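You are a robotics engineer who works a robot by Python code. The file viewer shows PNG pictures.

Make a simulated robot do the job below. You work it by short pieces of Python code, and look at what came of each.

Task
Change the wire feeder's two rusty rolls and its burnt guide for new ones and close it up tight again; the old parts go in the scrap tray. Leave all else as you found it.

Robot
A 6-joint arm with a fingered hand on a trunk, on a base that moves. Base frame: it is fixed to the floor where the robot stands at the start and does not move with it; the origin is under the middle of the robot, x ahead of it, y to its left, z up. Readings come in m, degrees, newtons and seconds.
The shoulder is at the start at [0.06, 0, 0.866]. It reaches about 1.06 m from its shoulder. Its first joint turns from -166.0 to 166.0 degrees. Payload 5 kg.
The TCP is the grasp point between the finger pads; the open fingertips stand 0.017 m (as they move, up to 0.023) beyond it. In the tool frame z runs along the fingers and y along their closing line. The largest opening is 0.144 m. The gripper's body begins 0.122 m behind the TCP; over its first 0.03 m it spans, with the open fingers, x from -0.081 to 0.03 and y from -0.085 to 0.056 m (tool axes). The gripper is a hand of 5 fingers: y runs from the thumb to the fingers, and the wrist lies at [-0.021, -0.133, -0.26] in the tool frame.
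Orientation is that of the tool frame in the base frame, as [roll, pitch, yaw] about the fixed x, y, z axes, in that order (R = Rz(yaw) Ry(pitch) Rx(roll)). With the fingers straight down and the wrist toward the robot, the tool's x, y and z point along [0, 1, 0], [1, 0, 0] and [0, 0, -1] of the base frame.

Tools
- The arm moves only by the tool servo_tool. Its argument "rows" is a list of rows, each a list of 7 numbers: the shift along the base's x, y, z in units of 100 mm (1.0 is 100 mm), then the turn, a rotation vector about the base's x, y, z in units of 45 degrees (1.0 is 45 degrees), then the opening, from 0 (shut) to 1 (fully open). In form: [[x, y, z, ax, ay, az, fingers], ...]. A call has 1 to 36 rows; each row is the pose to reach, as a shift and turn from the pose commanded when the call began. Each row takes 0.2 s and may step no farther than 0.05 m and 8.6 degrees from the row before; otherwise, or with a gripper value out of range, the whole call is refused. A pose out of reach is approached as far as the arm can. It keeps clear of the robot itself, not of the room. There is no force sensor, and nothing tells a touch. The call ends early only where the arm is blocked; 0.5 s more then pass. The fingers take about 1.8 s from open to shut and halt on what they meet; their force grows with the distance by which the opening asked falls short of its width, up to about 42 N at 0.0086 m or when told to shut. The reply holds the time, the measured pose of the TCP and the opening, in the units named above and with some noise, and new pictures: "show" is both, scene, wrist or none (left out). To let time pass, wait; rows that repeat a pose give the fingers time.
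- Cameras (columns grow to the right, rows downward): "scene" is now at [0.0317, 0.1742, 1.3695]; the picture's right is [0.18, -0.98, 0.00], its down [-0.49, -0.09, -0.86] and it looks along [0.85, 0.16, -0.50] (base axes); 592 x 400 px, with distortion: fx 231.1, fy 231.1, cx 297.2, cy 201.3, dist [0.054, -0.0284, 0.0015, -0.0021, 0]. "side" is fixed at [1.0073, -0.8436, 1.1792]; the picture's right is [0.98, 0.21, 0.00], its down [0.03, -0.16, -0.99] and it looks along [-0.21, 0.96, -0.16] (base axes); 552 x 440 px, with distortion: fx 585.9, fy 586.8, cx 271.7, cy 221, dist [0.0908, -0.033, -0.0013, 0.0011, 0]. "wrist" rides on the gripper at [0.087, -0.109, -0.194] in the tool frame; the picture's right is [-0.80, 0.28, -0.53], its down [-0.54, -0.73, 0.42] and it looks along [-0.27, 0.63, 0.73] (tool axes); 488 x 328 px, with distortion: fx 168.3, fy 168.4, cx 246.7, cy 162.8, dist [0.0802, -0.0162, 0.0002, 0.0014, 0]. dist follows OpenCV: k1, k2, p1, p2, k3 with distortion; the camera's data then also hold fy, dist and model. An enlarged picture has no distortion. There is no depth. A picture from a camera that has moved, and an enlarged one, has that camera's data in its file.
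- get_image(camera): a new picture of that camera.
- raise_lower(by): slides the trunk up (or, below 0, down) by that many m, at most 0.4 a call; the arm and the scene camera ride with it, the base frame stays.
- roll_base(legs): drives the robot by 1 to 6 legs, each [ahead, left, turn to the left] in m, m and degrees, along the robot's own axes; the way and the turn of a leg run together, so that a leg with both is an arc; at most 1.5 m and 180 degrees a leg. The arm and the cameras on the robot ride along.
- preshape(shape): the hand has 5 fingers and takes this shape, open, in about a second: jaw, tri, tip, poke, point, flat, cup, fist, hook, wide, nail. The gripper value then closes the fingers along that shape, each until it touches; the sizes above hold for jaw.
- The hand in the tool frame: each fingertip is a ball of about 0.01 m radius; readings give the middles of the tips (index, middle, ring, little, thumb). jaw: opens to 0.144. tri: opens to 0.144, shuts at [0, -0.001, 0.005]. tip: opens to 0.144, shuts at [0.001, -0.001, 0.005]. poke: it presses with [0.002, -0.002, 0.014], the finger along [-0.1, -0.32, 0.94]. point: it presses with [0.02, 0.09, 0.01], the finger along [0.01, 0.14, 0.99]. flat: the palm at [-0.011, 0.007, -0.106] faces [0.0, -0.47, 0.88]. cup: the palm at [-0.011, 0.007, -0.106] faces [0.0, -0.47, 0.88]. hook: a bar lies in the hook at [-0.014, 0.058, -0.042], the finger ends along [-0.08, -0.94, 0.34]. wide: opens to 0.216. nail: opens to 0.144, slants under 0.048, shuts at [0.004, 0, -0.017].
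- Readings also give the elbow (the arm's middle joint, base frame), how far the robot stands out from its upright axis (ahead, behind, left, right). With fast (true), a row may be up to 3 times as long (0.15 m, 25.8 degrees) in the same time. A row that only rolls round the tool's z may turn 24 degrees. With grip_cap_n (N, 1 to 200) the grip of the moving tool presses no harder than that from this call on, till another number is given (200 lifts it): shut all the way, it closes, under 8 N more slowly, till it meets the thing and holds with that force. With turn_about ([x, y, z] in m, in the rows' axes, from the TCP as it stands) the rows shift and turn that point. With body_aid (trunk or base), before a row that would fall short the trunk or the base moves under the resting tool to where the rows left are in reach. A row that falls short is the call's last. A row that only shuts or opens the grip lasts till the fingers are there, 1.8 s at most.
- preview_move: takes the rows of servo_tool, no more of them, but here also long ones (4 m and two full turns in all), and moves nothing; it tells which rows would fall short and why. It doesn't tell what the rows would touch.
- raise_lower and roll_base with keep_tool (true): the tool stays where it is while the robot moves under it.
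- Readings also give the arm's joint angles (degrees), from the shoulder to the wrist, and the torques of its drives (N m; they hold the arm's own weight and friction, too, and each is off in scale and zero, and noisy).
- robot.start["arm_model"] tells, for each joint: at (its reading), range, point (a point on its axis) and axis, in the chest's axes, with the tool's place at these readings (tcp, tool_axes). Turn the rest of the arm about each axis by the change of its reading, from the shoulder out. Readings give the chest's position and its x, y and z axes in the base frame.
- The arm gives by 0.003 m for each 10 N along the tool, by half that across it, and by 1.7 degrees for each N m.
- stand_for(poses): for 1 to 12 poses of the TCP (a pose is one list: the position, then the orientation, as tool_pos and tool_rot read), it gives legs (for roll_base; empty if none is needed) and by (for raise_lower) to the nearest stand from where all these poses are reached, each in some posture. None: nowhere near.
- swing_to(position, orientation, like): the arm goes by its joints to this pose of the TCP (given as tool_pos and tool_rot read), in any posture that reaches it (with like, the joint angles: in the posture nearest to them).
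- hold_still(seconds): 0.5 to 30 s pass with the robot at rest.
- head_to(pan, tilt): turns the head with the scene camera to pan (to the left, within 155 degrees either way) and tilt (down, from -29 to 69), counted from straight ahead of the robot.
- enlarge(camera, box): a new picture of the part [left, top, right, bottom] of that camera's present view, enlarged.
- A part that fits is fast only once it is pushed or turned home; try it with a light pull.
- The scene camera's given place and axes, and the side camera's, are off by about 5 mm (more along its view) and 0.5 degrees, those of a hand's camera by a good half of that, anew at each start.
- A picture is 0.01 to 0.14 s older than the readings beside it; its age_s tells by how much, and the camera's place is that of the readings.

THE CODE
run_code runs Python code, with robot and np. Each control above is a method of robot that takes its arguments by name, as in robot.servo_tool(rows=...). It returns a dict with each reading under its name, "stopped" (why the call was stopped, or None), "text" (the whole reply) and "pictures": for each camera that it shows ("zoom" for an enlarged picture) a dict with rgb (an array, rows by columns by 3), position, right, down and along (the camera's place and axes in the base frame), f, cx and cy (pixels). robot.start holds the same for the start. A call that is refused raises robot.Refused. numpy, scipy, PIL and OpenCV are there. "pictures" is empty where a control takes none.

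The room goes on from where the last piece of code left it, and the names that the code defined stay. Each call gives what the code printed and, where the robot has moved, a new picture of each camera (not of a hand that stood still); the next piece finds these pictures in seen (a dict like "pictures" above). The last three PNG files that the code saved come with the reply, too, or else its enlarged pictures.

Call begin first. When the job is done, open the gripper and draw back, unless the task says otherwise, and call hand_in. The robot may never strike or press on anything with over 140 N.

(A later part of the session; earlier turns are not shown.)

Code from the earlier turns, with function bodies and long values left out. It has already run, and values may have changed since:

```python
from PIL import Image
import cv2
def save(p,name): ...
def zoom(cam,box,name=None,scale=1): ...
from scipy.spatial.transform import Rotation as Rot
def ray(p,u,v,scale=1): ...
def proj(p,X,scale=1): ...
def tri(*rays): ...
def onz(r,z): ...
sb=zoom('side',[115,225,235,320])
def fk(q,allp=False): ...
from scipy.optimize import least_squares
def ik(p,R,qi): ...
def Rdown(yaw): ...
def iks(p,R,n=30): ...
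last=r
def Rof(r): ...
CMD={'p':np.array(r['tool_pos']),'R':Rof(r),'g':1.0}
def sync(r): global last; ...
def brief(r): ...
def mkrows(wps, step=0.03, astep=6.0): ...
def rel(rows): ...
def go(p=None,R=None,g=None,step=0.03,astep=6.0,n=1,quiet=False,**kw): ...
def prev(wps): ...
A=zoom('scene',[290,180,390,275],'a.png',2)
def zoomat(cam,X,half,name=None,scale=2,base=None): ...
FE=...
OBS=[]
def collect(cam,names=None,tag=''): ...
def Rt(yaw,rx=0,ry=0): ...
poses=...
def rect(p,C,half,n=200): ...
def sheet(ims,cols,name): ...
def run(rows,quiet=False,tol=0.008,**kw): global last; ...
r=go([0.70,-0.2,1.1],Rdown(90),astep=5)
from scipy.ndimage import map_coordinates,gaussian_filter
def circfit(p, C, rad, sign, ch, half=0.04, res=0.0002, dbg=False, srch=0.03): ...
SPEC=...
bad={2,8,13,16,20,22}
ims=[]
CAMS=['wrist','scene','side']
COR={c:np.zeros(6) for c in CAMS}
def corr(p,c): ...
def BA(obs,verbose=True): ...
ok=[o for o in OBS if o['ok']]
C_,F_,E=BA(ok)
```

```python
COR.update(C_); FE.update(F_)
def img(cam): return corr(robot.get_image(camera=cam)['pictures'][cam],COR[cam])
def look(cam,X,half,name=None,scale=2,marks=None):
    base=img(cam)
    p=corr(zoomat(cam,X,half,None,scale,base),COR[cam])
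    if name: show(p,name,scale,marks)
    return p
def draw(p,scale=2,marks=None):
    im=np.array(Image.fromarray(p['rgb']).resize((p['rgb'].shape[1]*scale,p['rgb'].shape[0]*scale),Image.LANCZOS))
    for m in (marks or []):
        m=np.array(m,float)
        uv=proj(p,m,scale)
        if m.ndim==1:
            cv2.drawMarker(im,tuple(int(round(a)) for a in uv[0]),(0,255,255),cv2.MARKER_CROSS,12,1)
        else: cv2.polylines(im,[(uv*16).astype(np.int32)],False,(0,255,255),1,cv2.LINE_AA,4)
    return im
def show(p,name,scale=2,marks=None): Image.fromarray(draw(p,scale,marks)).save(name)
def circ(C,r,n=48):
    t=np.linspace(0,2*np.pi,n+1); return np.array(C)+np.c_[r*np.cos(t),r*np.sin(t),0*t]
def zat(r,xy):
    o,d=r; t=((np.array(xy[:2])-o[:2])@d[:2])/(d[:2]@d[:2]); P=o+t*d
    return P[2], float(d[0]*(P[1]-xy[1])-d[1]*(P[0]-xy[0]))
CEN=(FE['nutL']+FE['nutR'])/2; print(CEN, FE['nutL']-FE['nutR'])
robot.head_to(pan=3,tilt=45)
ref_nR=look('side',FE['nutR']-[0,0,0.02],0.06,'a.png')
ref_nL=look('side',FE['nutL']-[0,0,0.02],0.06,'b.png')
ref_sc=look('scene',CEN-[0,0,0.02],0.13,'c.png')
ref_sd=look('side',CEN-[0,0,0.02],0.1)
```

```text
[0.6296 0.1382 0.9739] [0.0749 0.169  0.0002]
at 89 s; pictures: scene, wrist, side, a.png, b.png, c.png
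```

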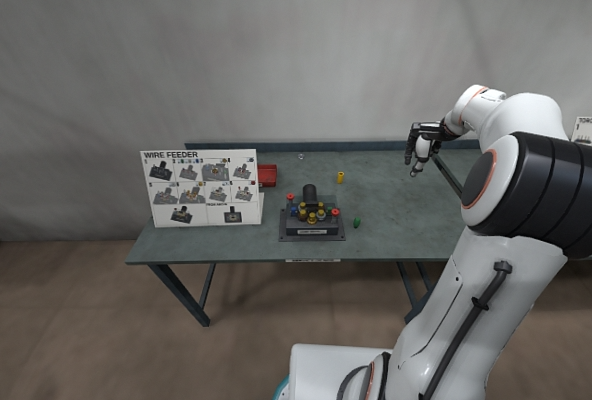

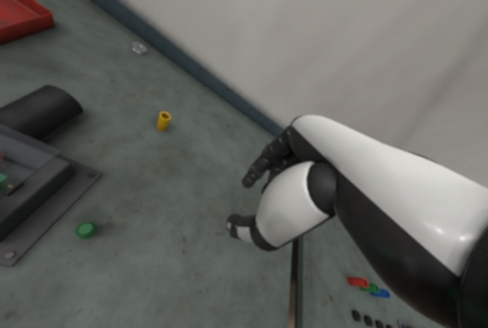

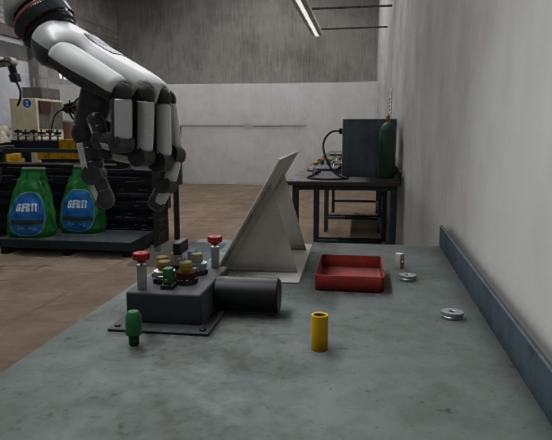

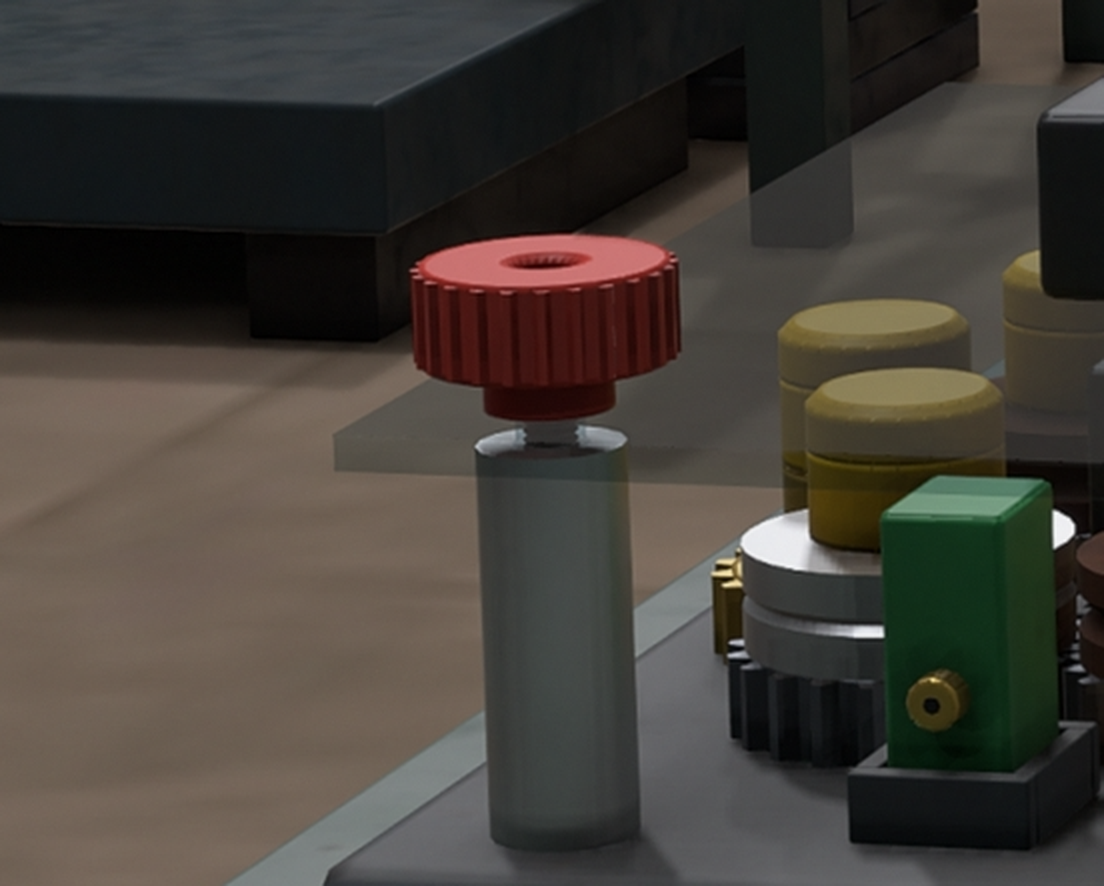

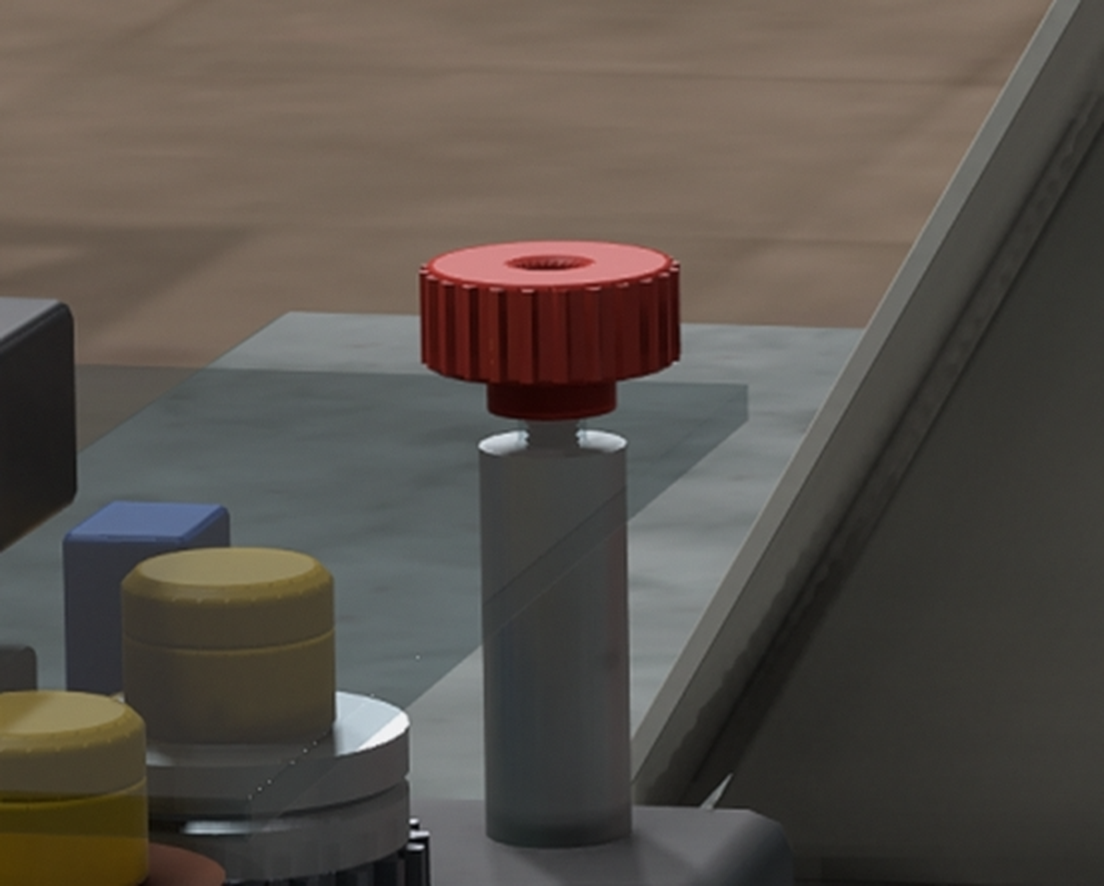

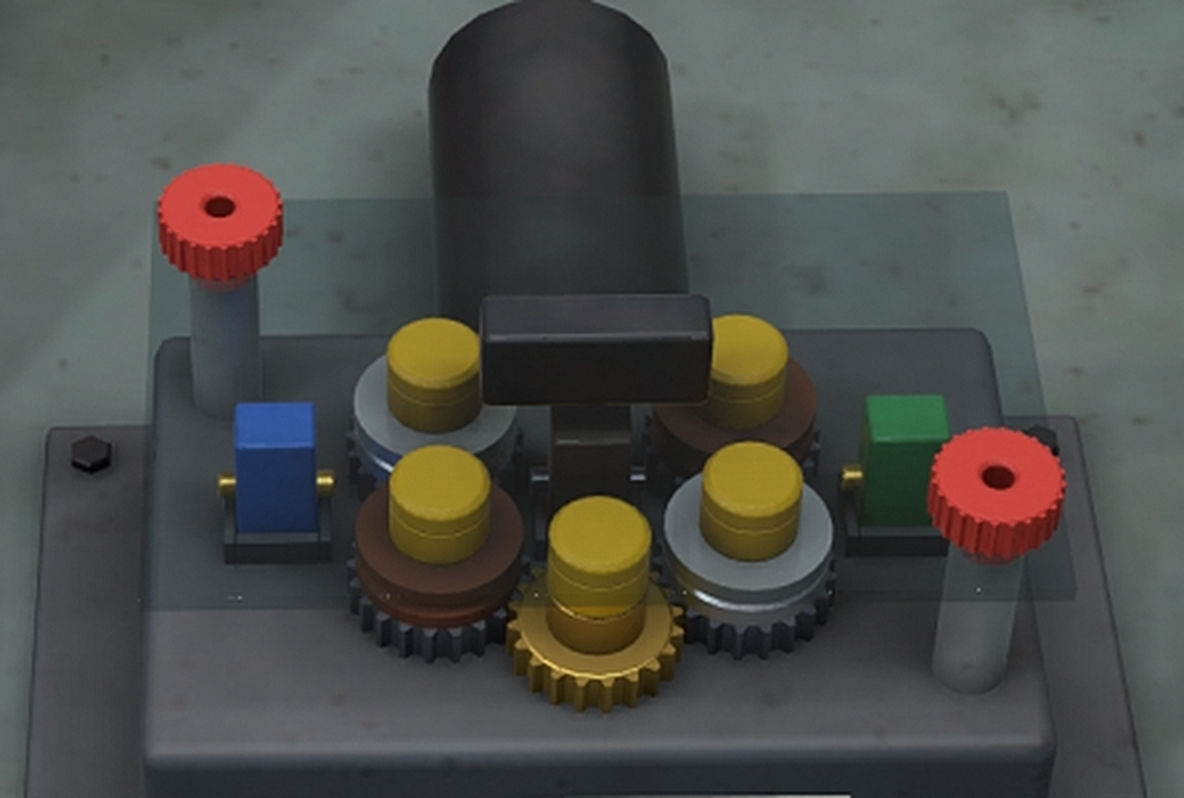

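```python
for k,uv in {'deck':(565,830),'posttop':(551,443),'collar':(550,405),'knurlbot':(547,357),'top':(546,262)}.items(): print(k,zat(ray(ref_nR,*uv,2),FE['nutR']))
print('mm/px',np.linalg.norm(FE['nutR']-ref_nR['position'])/ref_nR['f']/2*1e3, (FE['nutR']-ref_nR['position'])@ref_nR['along']/ref_nR['f']/2*1e3)
sbc=corr(sb,COR['side'])
P={}
for k,(a,b) in {'capBR':((648,341),(741,345)),'capFR':((450,334),(753,474)),'capBL':((750,265),(434,348)),'capC':((432,291),(600,528)),'handle':((600,150),(596,316)),'green':((488,396),(907,416)),'blue':((708,241),(274,424)),'coverFR':((116,360),(1077,590))}.items():
    P[k],e=tri(ray(sbc,*a,2),ray(ref_sc,*b,2)); print(k,P[k],e)
P['capFL']=onz(ray(ref_sc,440,478,2),P['capBL'][2]); print(P['capFL'])
for k,uv in {'BL':(153,200),'BR':(1006,191),'FL':(140,600)}.items(): print(k,onz(ray(ref_sc,*uv,2),0.958))
for k,uv in {'hBL':(481,295),'hBR':(711,295),'hFL':(480,338),'hFR':(713,337)}.items(): print(k,onz(ray(ref_sc,*uv,2),P['handle'][2]))
d=P['blue']-P['green']; print(np.degrees(np.arctan2(-d[0],d[1])))
d=P['capBL']-P['capBR']; print(np.degrees(np.arctan2(-d[0],d[1])))
for k,uv in {'captop':(905,385),'capbot/rolltop':(908,530),'rollbot':(908,645),'gearbot':(910,728)}.items(): print(k,zat(ray(ref_nR,*uv,2),P['capFR']))
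for k,uv in {'top':(967,497),'sock':(970,750),'deck':(972,822)}.items(): print(k,zat(ray(ref_nR,*uv,2),P['green']))
```

```text
deck (np.float64(0.9108858330148348), -8.814641014985064e-05)
posttop (np.float64(0.9537798649396354), -5.818812812546592e-05)
collar (np.float64(0.9579582338537379), -9.349155055962762e-05)
knurlbot (np.float64(0.9632373347661575), 3.9304044974569894e-05)
top (np.float64(0.973634055105528), -0.00020226741505795378)
mm/px 0.10984639065315421 0.10708098970781554
capBR [0.6514 0.1047 0.95  ] [0.0001, 0.0001]
capFR [0.6124 0.1029 0.9499] [0.0002, 0.0002]
capBL [0.6476 0.1735 0.95  ] [0.0002, 0.0002]
capC [0.5949 0.1361 0.9503] [0.0003, 0.0003]
handle [0.6299 0.1382 0.9796] [0.0003, 0.0003]
green [0.6339 0.0683 0.9471] [0.0001, 0.0001]
blue [0.626  0.2082 0.9468] [0.0001, 0.0001]
coverFR [0.5756 0.037  0.9579] [0.0002, 0.0002]
[0.6086 0.171  0.95  ]
BL [0.6849 0.2395 0.958 ]
BR [0.6957 0.0436 0.958 ]
FL [0.5644 0.2324 0.958 ]
hBL [0.6356 0.1632 0.9796]
hBR [0.6376 0.1134 0.9796]
hFL [0.6226 0.1631 0.9796]
hFR [0.6249 0.1132 0.9796]
3.2274491427853946
3.1915040445438665
captop (np.float64(0.9501171981820792), 0.00011957041844088159)
capbot/rolltop (np.float64(0.9334279076132624), 0.00025099891516958074)
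rollbot (np.float64(0.9201440385545783), 0.0006103659359752002)
gearbot (np.float64(0.9105132438353329), 0.0006546967098883838)
top (np.float64(0.9465395907475609), 0.00030999452665098195)
sock (np.float64(0.9183762522766323), 0.00073272392055995)
deck (np.float64(0.9103100932800473), 0.0007342901472646311)
at 89 s; pictures: none, as the robot has not moved
```

```python
s1=look('side',[1.02,0.47,0.865],0.08,'a.png')
s2=look('side',FE['tube']-[0,0,0.03],0.06,'b.png')
sn=img('scene')
for z in (0.85,0.9,0.95): print(onz(ray(sn,294,345),z),onz(ray(sn,380,350),z))
for nm,p in [('roll1',[1.107,0.197,0.866]),('roll2',[1.03,0.43,0.866]),('guide',[1.013,0.54,0.89])]:
    for b in ([0.2,0.1],[0.22,0.2]):
        print(nm,b,end=': ')
        for yaw in (60,90,120,150,180):
            q,e=ik(np.array(p)-[b[0],b[1],1.175],Rdown(yaw),[0,50,0,50,10,40,-60]); print(yaw,'%.3f'%e,q[[1,3,5]].round(0),end='; ')
        print()
```

```text
[0.199 0.182 0.85 ] [ 0.1992 -0.0539  0.85  ]
[0.1872 0.1804 0.9   ] [ 0.1874 -0.0396  0.9   ]
[0.1754 0.1789 0.95  ] [ 0.1755 -0.0254  0.95  ]
roll1 [0.2, 0.1]: 60 0.000 [70. 45. 49.]; 90 0.000 [65. 53. 29.]; 120 0.000 [72. 41. 44.]; 150 0.024 [87. 12. 74.]; 180 0.073 [87. 12. 89.]; 
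roll1 [0.22, 0.2]: 60 0.000 [62. 59. 38.]; 90 0.000 [61. 62. 24.]; 120 0.000 [68. 49. 44.]; 150 0.016 [87. 12. 81.]; 180 0.066 [87. 12. 96.]; 
roll2 [0.2, 0.1]: 60 0.000 [74. 38. 65.]; 90 0.000 [63. 57. 34.]; 120 0.000 [64. 56. 28.]; 150 0.000 [75. 35. 55.]; 180 0.035 [87. 12. 83.]; 
roll2 [0.22, 0.2]: 60 0.000 [59. 66. 49.]; 90 0.000 [54. 75. 22.]; 120 0.000 [55. 73. 23.]; 150 0.000 [64. 56. 51.]; 180 0.008 [87. 12. 92.]; 
guide [0.2, 0.1]: 60 0.020 [86. 12. 81.]; 90 0.000 [72. 38. 50.]; 120 0.000 [69. 43. 36.]; 150 0.003 [86. 12. 63.]; 180 0.047 [86. 12. 76.]; 
guide [0.22, 0.2]: 60 0.000 [64. 52. 62.]; 90 0.000 [56. 67. 33.]; 120 0.000 [56. 68. 24.]; 150 0.000 [63. 53. 48.]; 180 0.011 [86. 12. 87.];
at 89 s; pictures: a.png, b.png
```

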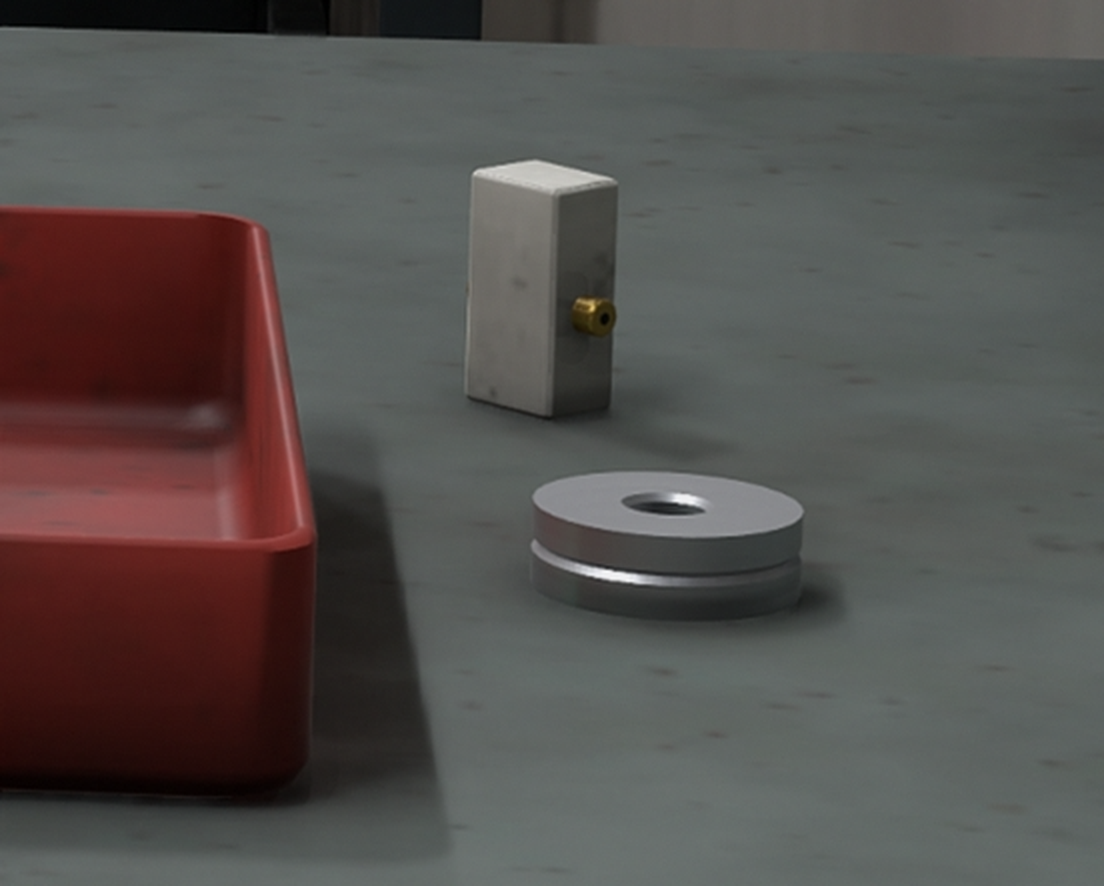

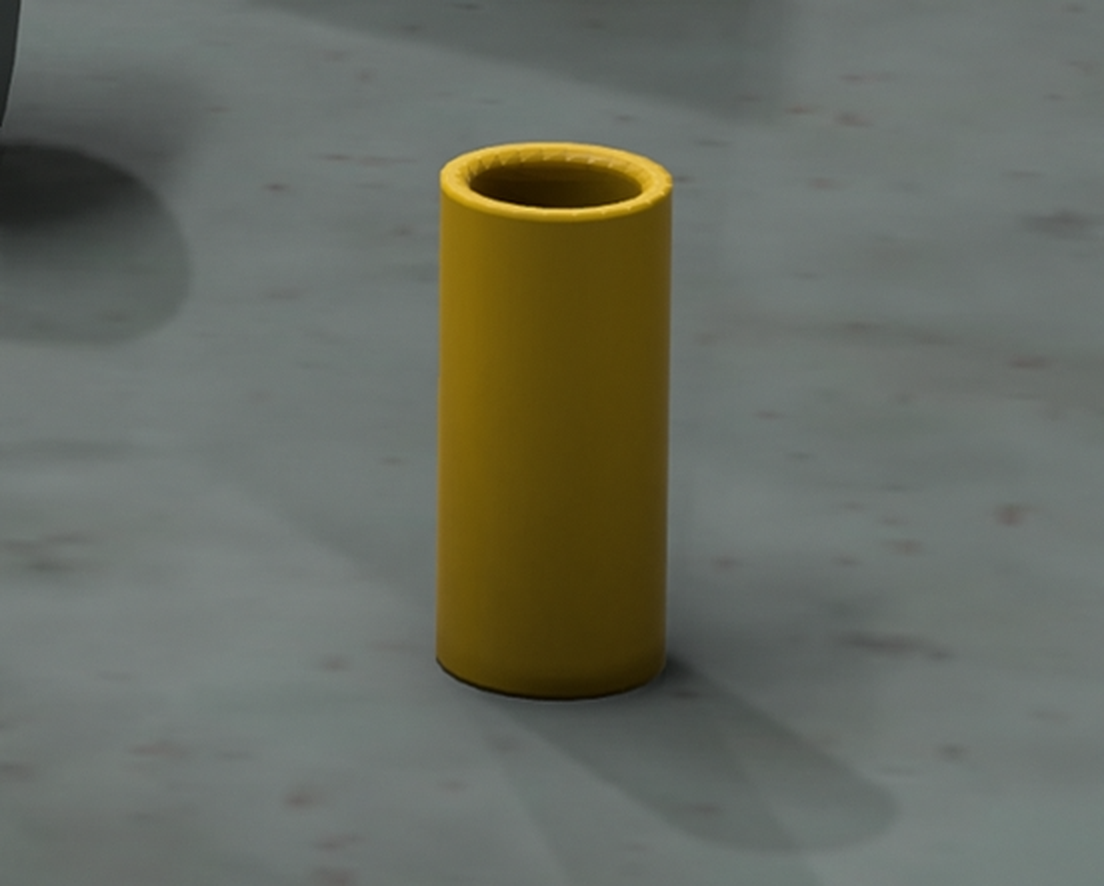

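```python
print(zat(ray(s2,551,658,2),FE['tube']))
CARD=np.array([np.array([0.6261,0.345,0.853])*(1-a)*(1-b)+np.array([0.5897,0.765,0.853])*a*(1-b)+np.array([0.7674,0.357,1.117])*(1-a)*b+np.array([0.7321,0.775,1.117])*a*b for a in np.linspace(0,1,30) for b in np.linspace(0,1,20)])
def segd(P,a,b):
    t=np.clip((P-a)@(b-a)/((b-a)@(b-a)),0,1); return np.linalg.norm(P-a-t[:,None]*(b-a),axis=1).min()
def clear(q,ch,hd=0):
    p,R,ps=fk(q,True); H=Rot.from_euler('z',hd,degrees=True).as_matrix()
    p=H@p+ch;R=H@R;ps=ps@H.T+ch
    T=lambda v:p+R@np.array(v)
    return np.array([segd(CARD,ps[1],ps[3])-0.08,segd(CARD,ps[4],ps[5])-0.06,segd(CARD,ps[5],ps[6])-0.07,segd(CARD,ps[6],T([-0.02,0.0,-0.12]))-0.06,segd(CARD,T([0.087,-0.109,-0.194]),T([0.0,-0.1,-0.2]))-0.04,segd(CARD,T([-0.02,0,-0.1]),T([0,0,-0.02]))-0.07])
for nm,p in [('roll2',[1.03,0.43,0.866]),('guide',[1.013,0.54,0.888])]:
    for b in ([0.2,0.05],[0.2,0.1],[0.2,0.15],[0.2,0.2],[0.2,0.3]):
        print(nm,b,end=': ')
        for yaw in (120,134,150):
            ch=np.array([b[0],b[1],1.175])
            q,e=ik(np.array(p)-ch,Rdown(yaw),[0,50,0,50,10,40,-60]); print(yaw,'%.3f'%e,q[3].round(0),clear(q,ch).round(2),end='; ')
        print()
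```

```text
(np.float64(0.8508873700124271), -0.0001714631110282188)
roll2 [0.2, 0.05]: 120 0.000 48.0 [0.22 0.04 0.09 0.14 0.1  0.24]; 134 0.000 41.0 [0.21 0.06 0.12 0.16 0.1  0.25]; 150 0.000 18.0 [0.18 0.07 0.15 0.18 0.11 0.25]; 
roll2 [0.2, 0.1]: 120 0.000 56.0 [0.22 0.04 0.09 0.14 0.1  0.24]; 134 0.000 50.0 [0.21 0.06 0.12 0.16 0.1  0.25]; 150 0.000 35.0 [0.18 0.07 0.15 0.18 0.11 0.25]; 
roll2 [0.2, 0.15]: 120 0.000 62.0 [0.22 0.04 0.09 0.14 0.1  0.24]; 134 0.000 56.0 [0.21 0.06 0.12 0.16 0.1  0.25]; 150 0.000 43.0 [0.18 0.07 0.15 0.18 0.11 0.25]; 
roll2 [0.2, 0.2]: 120 0.000 66.0 [0.22 0.04 0.09 0.14 0.1  0.24]; 134 0.000 60.0 [0.2  0.06 0.12 0.16 0.1  0.25]; 150 0.000 48.0 [0.17 0.07 0.15 0.18 0.11 0.25]; 
roll2 [0.2, 0.3]: 120 0.000 71.0 [0.22 0.04 0.09 0.14 0.1  0.24]; 134 0.000 64.0 [0.2  0.05 0.12 0.16 0.1  0.25]; 150 0.000 51.0 [0.16 0.06 0.15 0.18 0.11 0.25]; 
guide [0.2, 0.05]: 120 0.000 22.0 [0.17 0.01 0.08 0.13 0.09 0.23]; 134 0.004 12.0 [ 0.16 -0.    0.1   0.14  0.08  0.23]; 150 0.019 12.0 [0.16 0.   0.11 0.15 0.07 0.22]; 
guide [0.2, 0.1]: 120 0.000 43.0 [0.19 0.03 0.08 0.13 0.09 0.23]; 134 0.000 36.0 [0.17 0.03 0.1  0.14 0.09 0.23]; 150 0.003 12.0 [0.13 0.   0.13 0.16 0.09 0.23]; 
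guide [0.2, 0.15]: 120 0.000 54.0 [0.2  0.04 0.08 0.13 0.09 0.23]; 134 0.000 48.0 [0.19 0.04 0.1  0.14 0.09 0.23]; 150 0.000 34.0 [0.15 0.03 0.13 0.17 0.09 0.24]; 
guide [0.2, 0.2]: 120 0.000 61.0 [0.21 0.04 0.08 0.13 0.09 0.23]; 134 0.000 56.0 [0.2  0.05 0.1  0.14 0.09 0.23]; 150 0.000 44.0 [0.16 0.05 0.13 0.17 0.09 0.24]; 
guide [0.2, 0.3]: 120 0.000 71.0 [0.23 0.05 0.08 0.13 0.09 0.23]; 134 0.000 66.0 [0.21 0.06 0.1  0.14 0.09 0.23]; 150 0.000 55.0 [0.18 0.06 0.13 0.17 0.09 0.24];
at 89 s; pictures: none, as the robot has not moved
```

```python
ZT=0.851
r=robot.raise_lower(by=0.06); 
r=robot.roll_base(legs=[[0.2,0.2,0]]); print(r['text']); sync(r)
r=robot.head_to(pan=-5,tilt=50)
def checkmarks(cam,names):
    for k in names:
        p=look(cam,FE[k],0.05)
        Xc,rad,score,im,c=circfit(p,FE[k],*SPEC[k],half=0.05)
        print(cam,k,((Xc-FE[k])*1e3).round(1),'r %.1f s %.1f'%(rad*1e3,score))
checkmarks('scene',FE)
```

```text
clock: 93.1
tool_pos: [0.9045, -0.0018, 1.1575]
tool_rot: [179.9, -0.1, 90.0]
grip_width: 0.0429
shape: tip
fingertips: [[0.0009, 0.0319, 0.0058], [-0.0115, -0.0053, -0.0675], [-0.0365, -0.01, -0.0792], [-0.0517, -0.0105, -0.0877], [-0.0001, -0.034, 0.0039]]
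joint angles: [23.7, 18.2, 0.0, 88.2, 9.5, 47.6, -48.6]
joint torques: [-0.79, -28.63, -0.04, -17.48, 0.8, -1.22, 0.14]
elbow: [0.4011, 0.1386, 1.4953]
trunk travel left (down, up): [-0.584, 0.006]
robot x, y, heading: [0.2008, 0.1973, 0.2]
stands out: [0.769, 0.319, 0.319, 0.319]
chest position: [0.2047, 0.1981, 1.175]
chest axes: [[1.0, -0.0001, -0.0012], [0.0001, 1.0, 0.0002], [0.0012, -0.0002, 1.0]]
head pan, tilt: [3.0, 45.0]
scene nutR [-0.2  0.3  0. ] r 3.4 s 4.0
scene nutL [-0.5 -0.1  0. ] r 3.4 s 4.0
scene tube [-0.9  0.3  0. ] r 9.3 s 4.0
scene green [-0.1  0.1  0. ] r 7.7 s 2.0
scene roll1 [-0.7 -0.3  0. ] r 18.5 s 3.2
at 94 s; pictures: scene, wrist, side, 203_zoom.png, 205_zoom.png, 207_zoom.png
```

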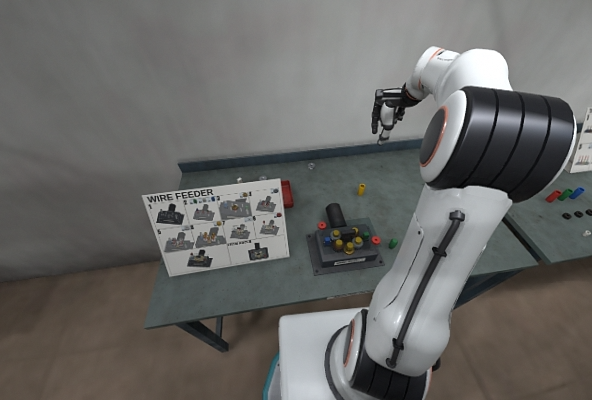

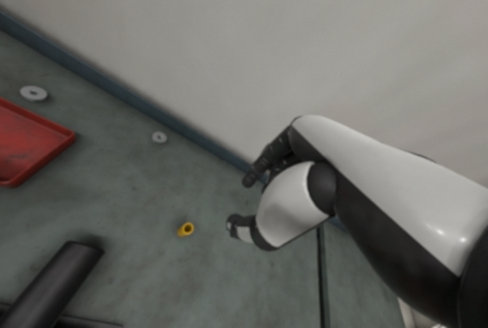

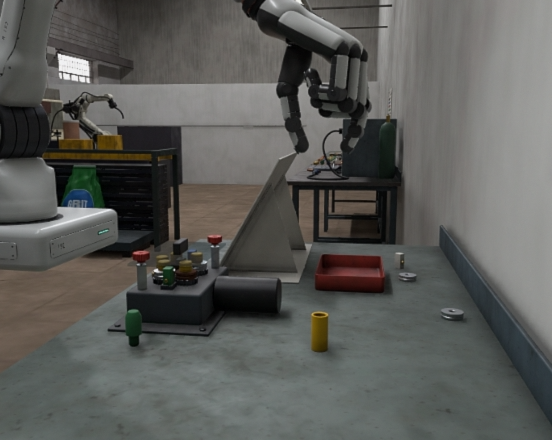

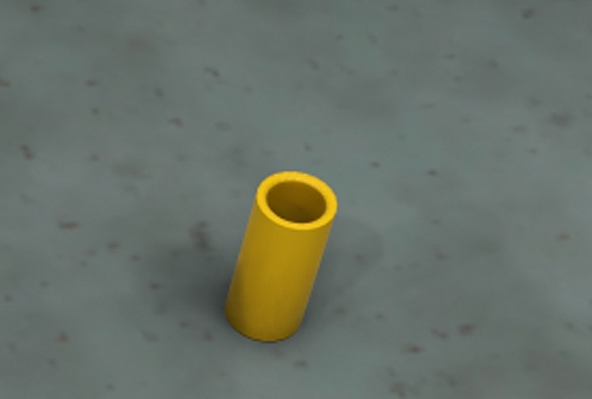

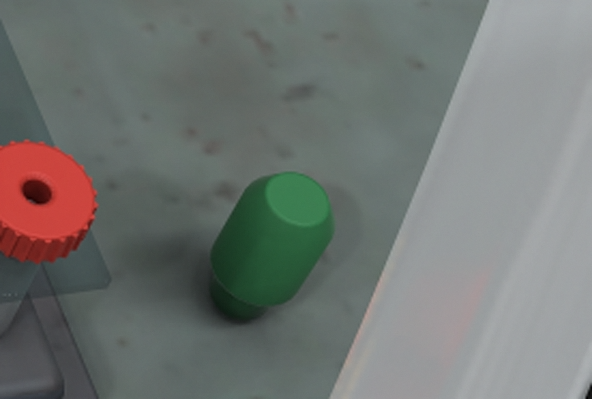

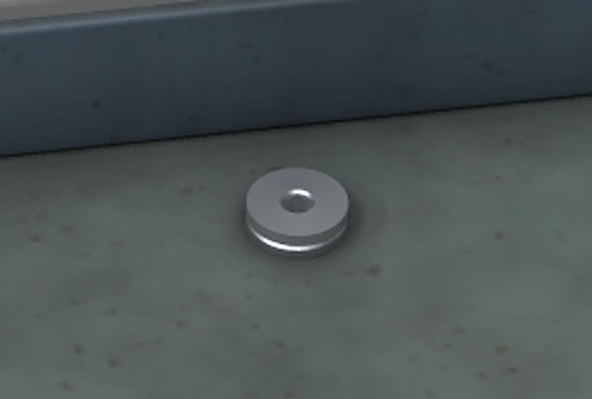

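```python
a=look('scene',[1.12,0.2,0.87],0.2,'a.png')
b=look('side',[1.12,0.2,0.87],0.14,'b.png')
c=look('scene',[1.03,0.47,0.87],0.14,'c.png')
```

```text
at 94 s; pictures: a.png, b.png, c.png
```

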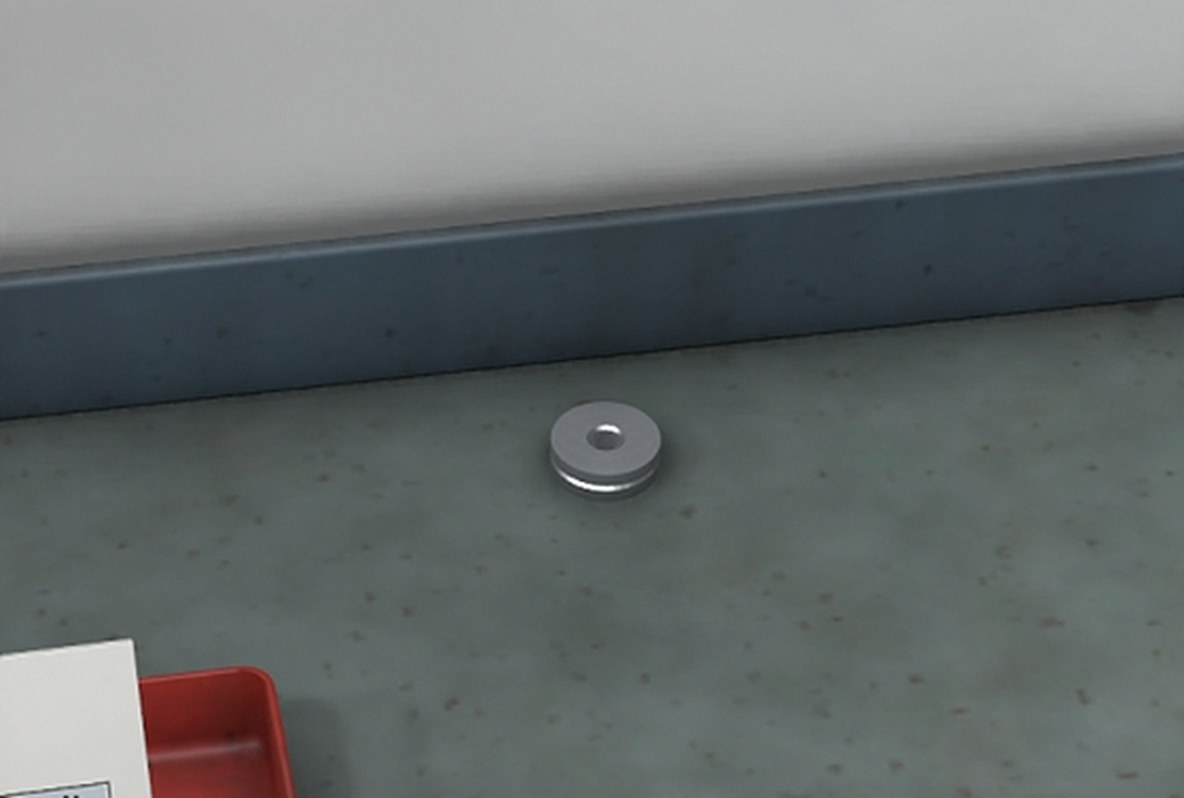

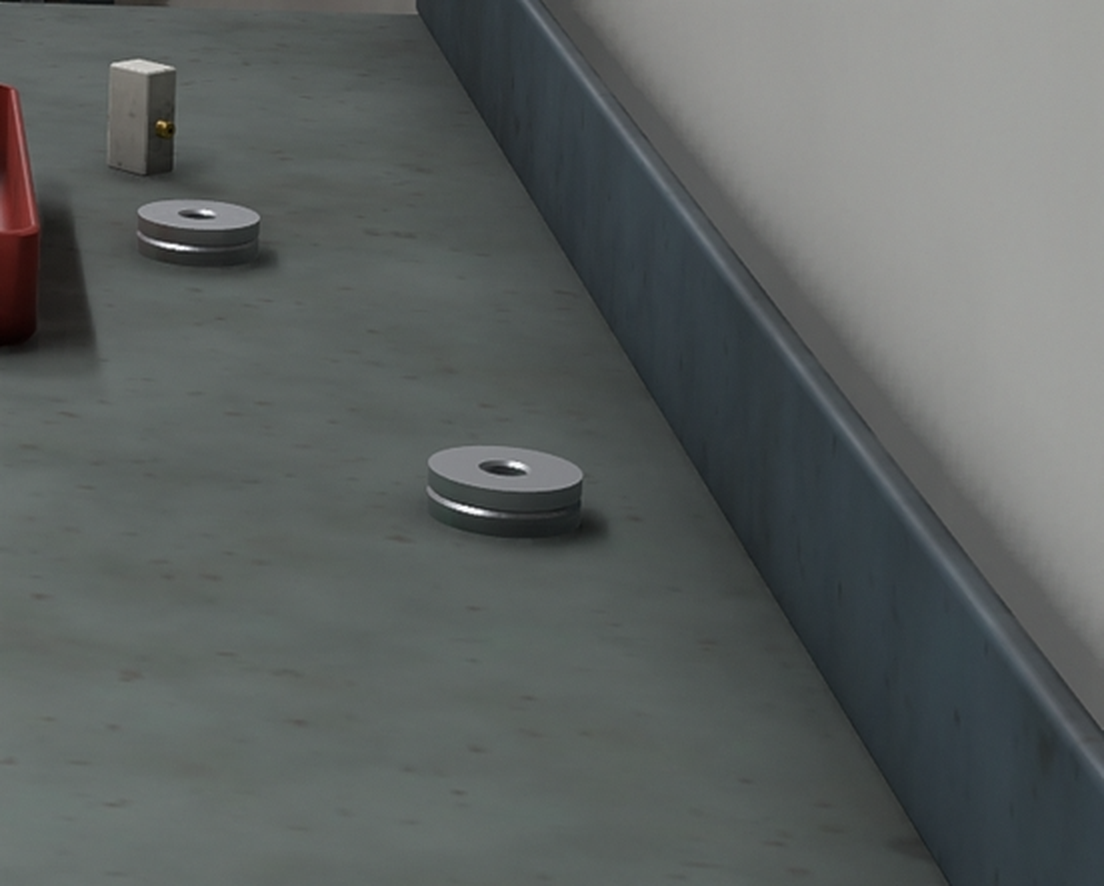

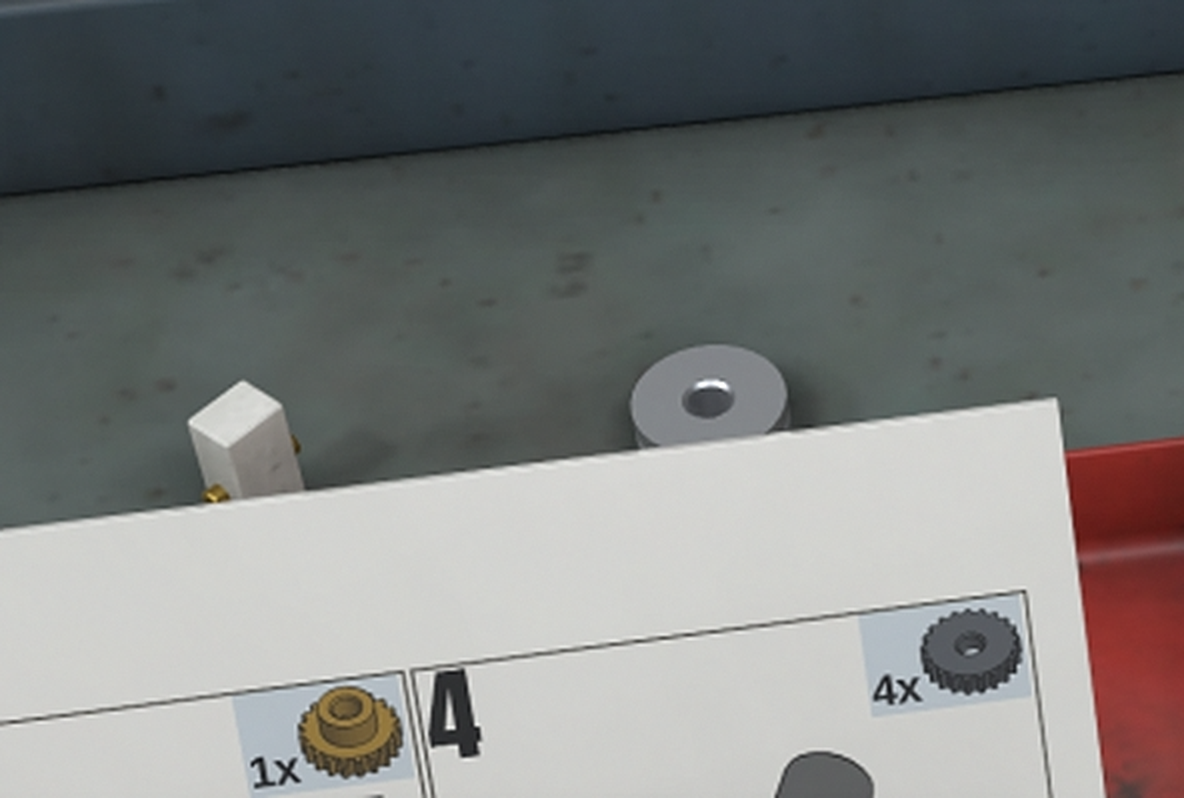

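```python
l1=onz(ray(a,0,419,2),ZT);l2=onz(ray(a,1183,297,2),ZT);print(l1,l2,onz(ray(b,722,520,2),ZT))
nrm=np.cross(l1-l2,[0,0,1]);nrm/=np.linalg.norm(nrm);print(nrm)
def onplane(r,P0,n): o,d=r; return o+d*((P0-o)@n)/(d@n)
print('lip top',onplane(ray(a,600,218,2),l1,nrm),onplane(ray(b,810,400,2),l1,nrm))
print('roll1 to lip',(l1-FE['roll1'])@nrm)
print('wall',onz(ray(sn,0,240),0),onz(ray(sn,120,242),0))
sd=img('side'); print('wall by side',ray(sd,388,100),ray(sd,378,80))
FE['roll2'],e=tri(ray(c,709,398,2),ray(s1,667,503,2));print(FE['roll2'],e)
G0,e=tri(ray(c,236,414,2),ray(s1,545,177,2));print(G0,e)
gc=np.array([onz(ray(c,*uv,2),G0[2]) for uv in [(189,425),(243,380),(282,404),(228,448)]]);print(gc)
d=gc[1]-gc[0]+gc[2]-gc[3];print(np.degrees(np.arctan2(d[1],d[0])),np.linalg.norm(d)/2)
d=gc[2]-gc[1]+gc[3]-gc[0];print(np.degrees(np.arctan2(d[1],d[0])),np.linalg.norm(d)/2)
print('tray',onz(ray(a,272,668,2),0.883),onz(ray(s1,312,540,2),0.883),onz(ray(s1,262,218,2),0.883),tri(ray(a,272,668,2),ray(s1,312,540,2)))
```

```text
[1.1518 0.4009 0.851 ] [ 1.1743 -0.0192  0.851 ] [1.1606 0.2049 0.851 ]
[ 0.9986  0.0535 -0.    ]
lip top [1.1629 0.1933 0.9115] [1.1666 0.1247 0.906 ]
roll1 to lip 0.055275035233234314
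wall [1.0556 2.697  0.    ] [1.0786 1.6723 0.    ]
wall by side (array([ 1.0095, -0.8429,  1.1814]), array([-0.0218,  0.9989,  0.0426])) (array([ 1.0095, -0.8429,  1.1814]), array([-0.0388,  0.9965,  0.0742]))
[1.0353 0.4429 0.8634] [0.0004, 0.0004]
[1.0174 0.549  0.8866] [0.0007, 0.0007]
[[1.0139 0.5593 0.8866]
 [1.0276 0.5479 0.8866]
 [1.0187 0.5383 0.8866]
 [1.0055 0.5498 0.8866]]
-40.46507412101142 0.017674587393371514
-132.4294066837378 0.012863783787825829
tray [0.9895 0.3173 0.883 ] [0.9887 0.3348 0.883 ] [0.9764 0.5296 0.883 ] (array([0.988 , 0.3176, 0.8864]), [0.0013, 0.0013])
at 94 s; pictures: none, as the robot has not moved
```

```python
ims=[]
r=go([0.96,-0.1,1.08],Rdown(60))
for sh in ('tip','tri'):
    robot.preshape(shape=sh); CMD['g']=1.0; go(g=0.33,quiet=True)
    for yaw in (60,45,30):
        r=go(None,Rdown(yaw)); p0=np.array(r['tool_pos'])
        p=look('side',p0+[0,0,0.08],0.15)
        mk=[np.array([p0+nrm*d+[0,0,-0.015],p0+nrm*d+[0,0,h]]) for d,h in ((0,0.2),(0.055,0.045),(0.07,0.2))]
        ims.append(draw(p,1,mk))
sheet(ims,3,'a.png')
```

```text
t 96.1 pos [ 0.959  -0.1008  1.0809] rot [-180.0, 0.0, 60.0] w 0.0429 q [23.6, 32.5, 0.0, 78.4, -16.7, 37.6, 1.4] stop None
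t 99.7 pos [ 0.959  -0.1008  1.0813] rot [-180.0, 0.1, 60.0] w 0.0469 q [23.6, 32.5, 0.0, 78.4, -16.8, 37.6, 1.5] stop None
t 100.8 pos [ 0.9593 -0.0999  1.081 ] rot [179.9, -0.5, 44.8] w 0.0469 q [20.6, 33.1, 0.0, 77.4, -35.2, 43.3, 28.5] stop None
t 101.8 pos [ 0.9606 -0.1001  1.0818] rot [179.9, -0.2, 29.9] w 0.0469 q [17.5, 35.6, 0.0, 73.5, -48.4, 54.8, 46.4] stop None
t 106.6 pos [ 0.961  -0.1004  1.0821] rot [179.8, 0.2, 60.2] w 0.0473 q [23.6, 32.4, 0.0, 78.5, -16.9, 37.2, 1.5] stop None
t 107.6 pos [ 0.9598 -0.1009  1.0814] rot [-179.9, -0.2, 44.9] w 0.0473 q [20.6, 33.3, 0.0, 76.9, -35.1, 43.9, 27.9] stop None
t 108.5 pos [ 0.9605 -0.0996  1.0818] rot [179.7, 0.0, 29.7] w 0.0473 q [17.5, 35.7, 0.0, 73.4, -48.7, 54.9, 46.7] stop None
at 109 s; pictures: scene, wrist, side, a.png
```

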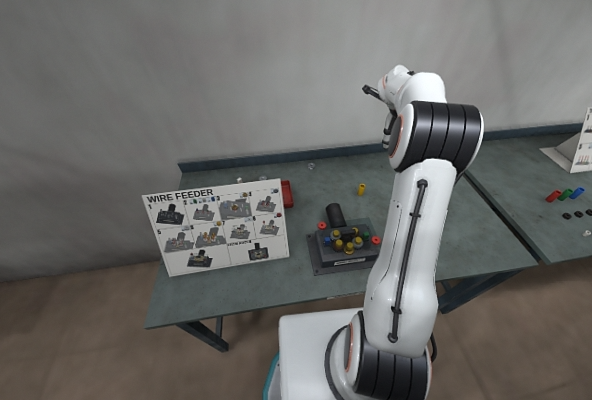

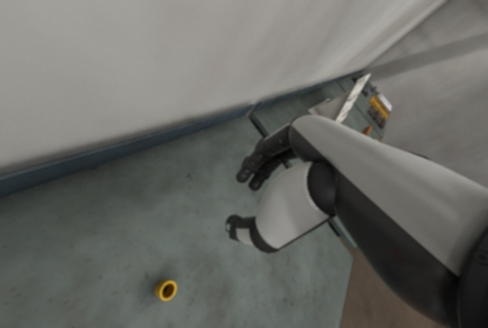

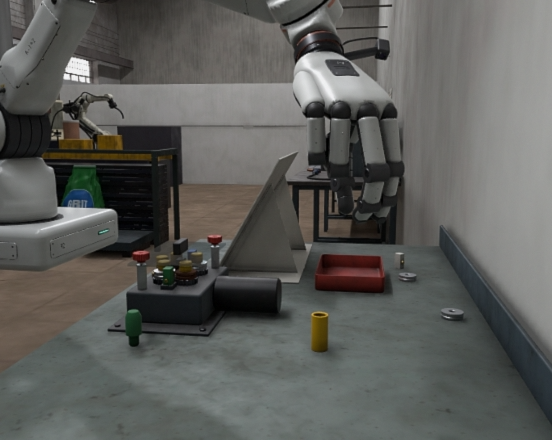

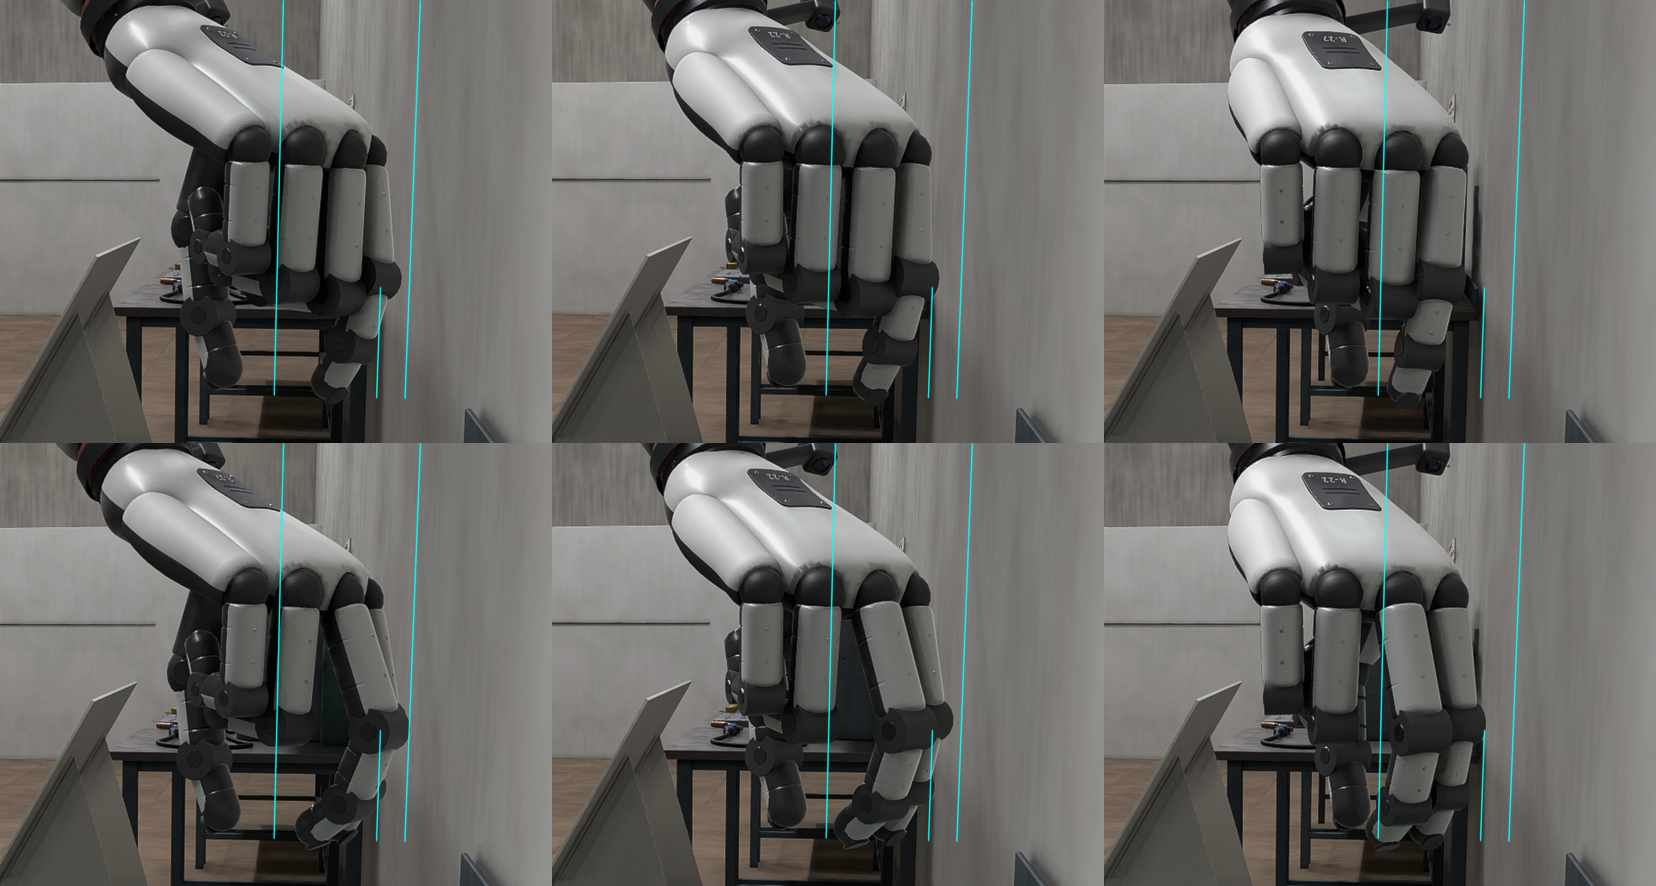

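```python
def meas(n=2):
    global last
    ps=[];Rs=[]
    for i in range(n):
        last=robot.hold_still(seconds=0.5); ps.append(last['tool_pos']);Rs.append(Rof(last))
    return np.mean(ps,0),Rot.from_matrix(Rs).mean().as_matrix()
def trim(it=3,tol=0.0003,atol=0.2,mask=(1,1,1),verbose=True):
    global last
    for i in range(it+1):
        p,R=meas(1)
        e=(CMD['p']-p)*np.array(mask); er=Rot.from_matrix(CMD['R']@R.T).as_rotvec()
        if (np.linalg.norm(e)<tol and np.degrees(np.linalg.norm(er))<atol) or i==it: break
        assert np.linalg.norm(e)<0.008
        last=robot.servo_tool(rows=[[float(x) for x in np.r_[0.8*e/0.1,0.8*er/np.radians(45),CMD['g']]]])
    if verbose: print('trim',i,(e*1e3).round(1),np.degrees(er).round(2))
    return p,R
def pathcheck(wps):
    rows=mkrows(wps); q=np.array(last['joint angles']); ch=np.array(last['chest position']); H=np.array(last['chest axes']).T; hd=last['robot x, y, heading'][2]
    mc=9;me=0;qs=[]
    for p,R,g in rows:
        q,e=ik(H.T@(p-ch),H.T@R,q); me=max(me,e); mc=min(mc,clear(q,ch,hd).min()); qs.append(q)
    qs=np.array(qs); print('ik err %.4f card clear %.3f'%(me,mc),'qmin',qs.min(0).round(0),'qmax',qs.max(0).round(0))
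    return me<0.002 and mc>0.02
def goc(wps,**kw):
    assert pathcheck(wps); return run(mkrows(wps,kw.pop('step',0.03),kw.pop('astep',5)),**kw)
for i in range(4): print(robot.hold_still(seconds=0.5)['tool_pos'],end=' ')
r=goc([([0.98,0.1,1.08],Rdown(100),None),([1.035,0.3,1.03],Rdown(140),None),([1.0353,0.4429,0.96],None,None)])
trim()
w=look('wrist',FE['roll2'],0.06,'a.png')
print(circfit(w,FE['roll2'],*SPEC['roll1'])[:3])
w2=look('wrist',G0,0.05,'b.png',marks=[G0,np.r_[gc,gc[:1]]])
```

```text
[0.9604, -0.0998, 1.082] [0.9604, -0.0998, 1.082] [0.9604, -0.0999, 1.0821] [0.9604, -0.0998, 1.0821] ik err 0.0000 card clear 0.100 qmin [-11.  28.   0.  55. -45.  34. -85.] qmax [17. 57.  0. 85. 21. 63. 42.]
t 117.1 pos [1.037  0.4412 0.9612] rot [180.0, 0.3, 139.9] w 0.0473 q [-10.3, 56.3, 0.0, 55.5, 20.8, 50.4, -73.1] stop None
trim 3 [ 1.  -1.6  0. ] [0.13 0.15 0.  ]
(array([1.0353, 0.4435, 0.8634]), np.float64(0.018598708427333743), np.float64(2.78701498341628))
at 121 s; pictures: scene, wrist, side, a.png, b.png
```

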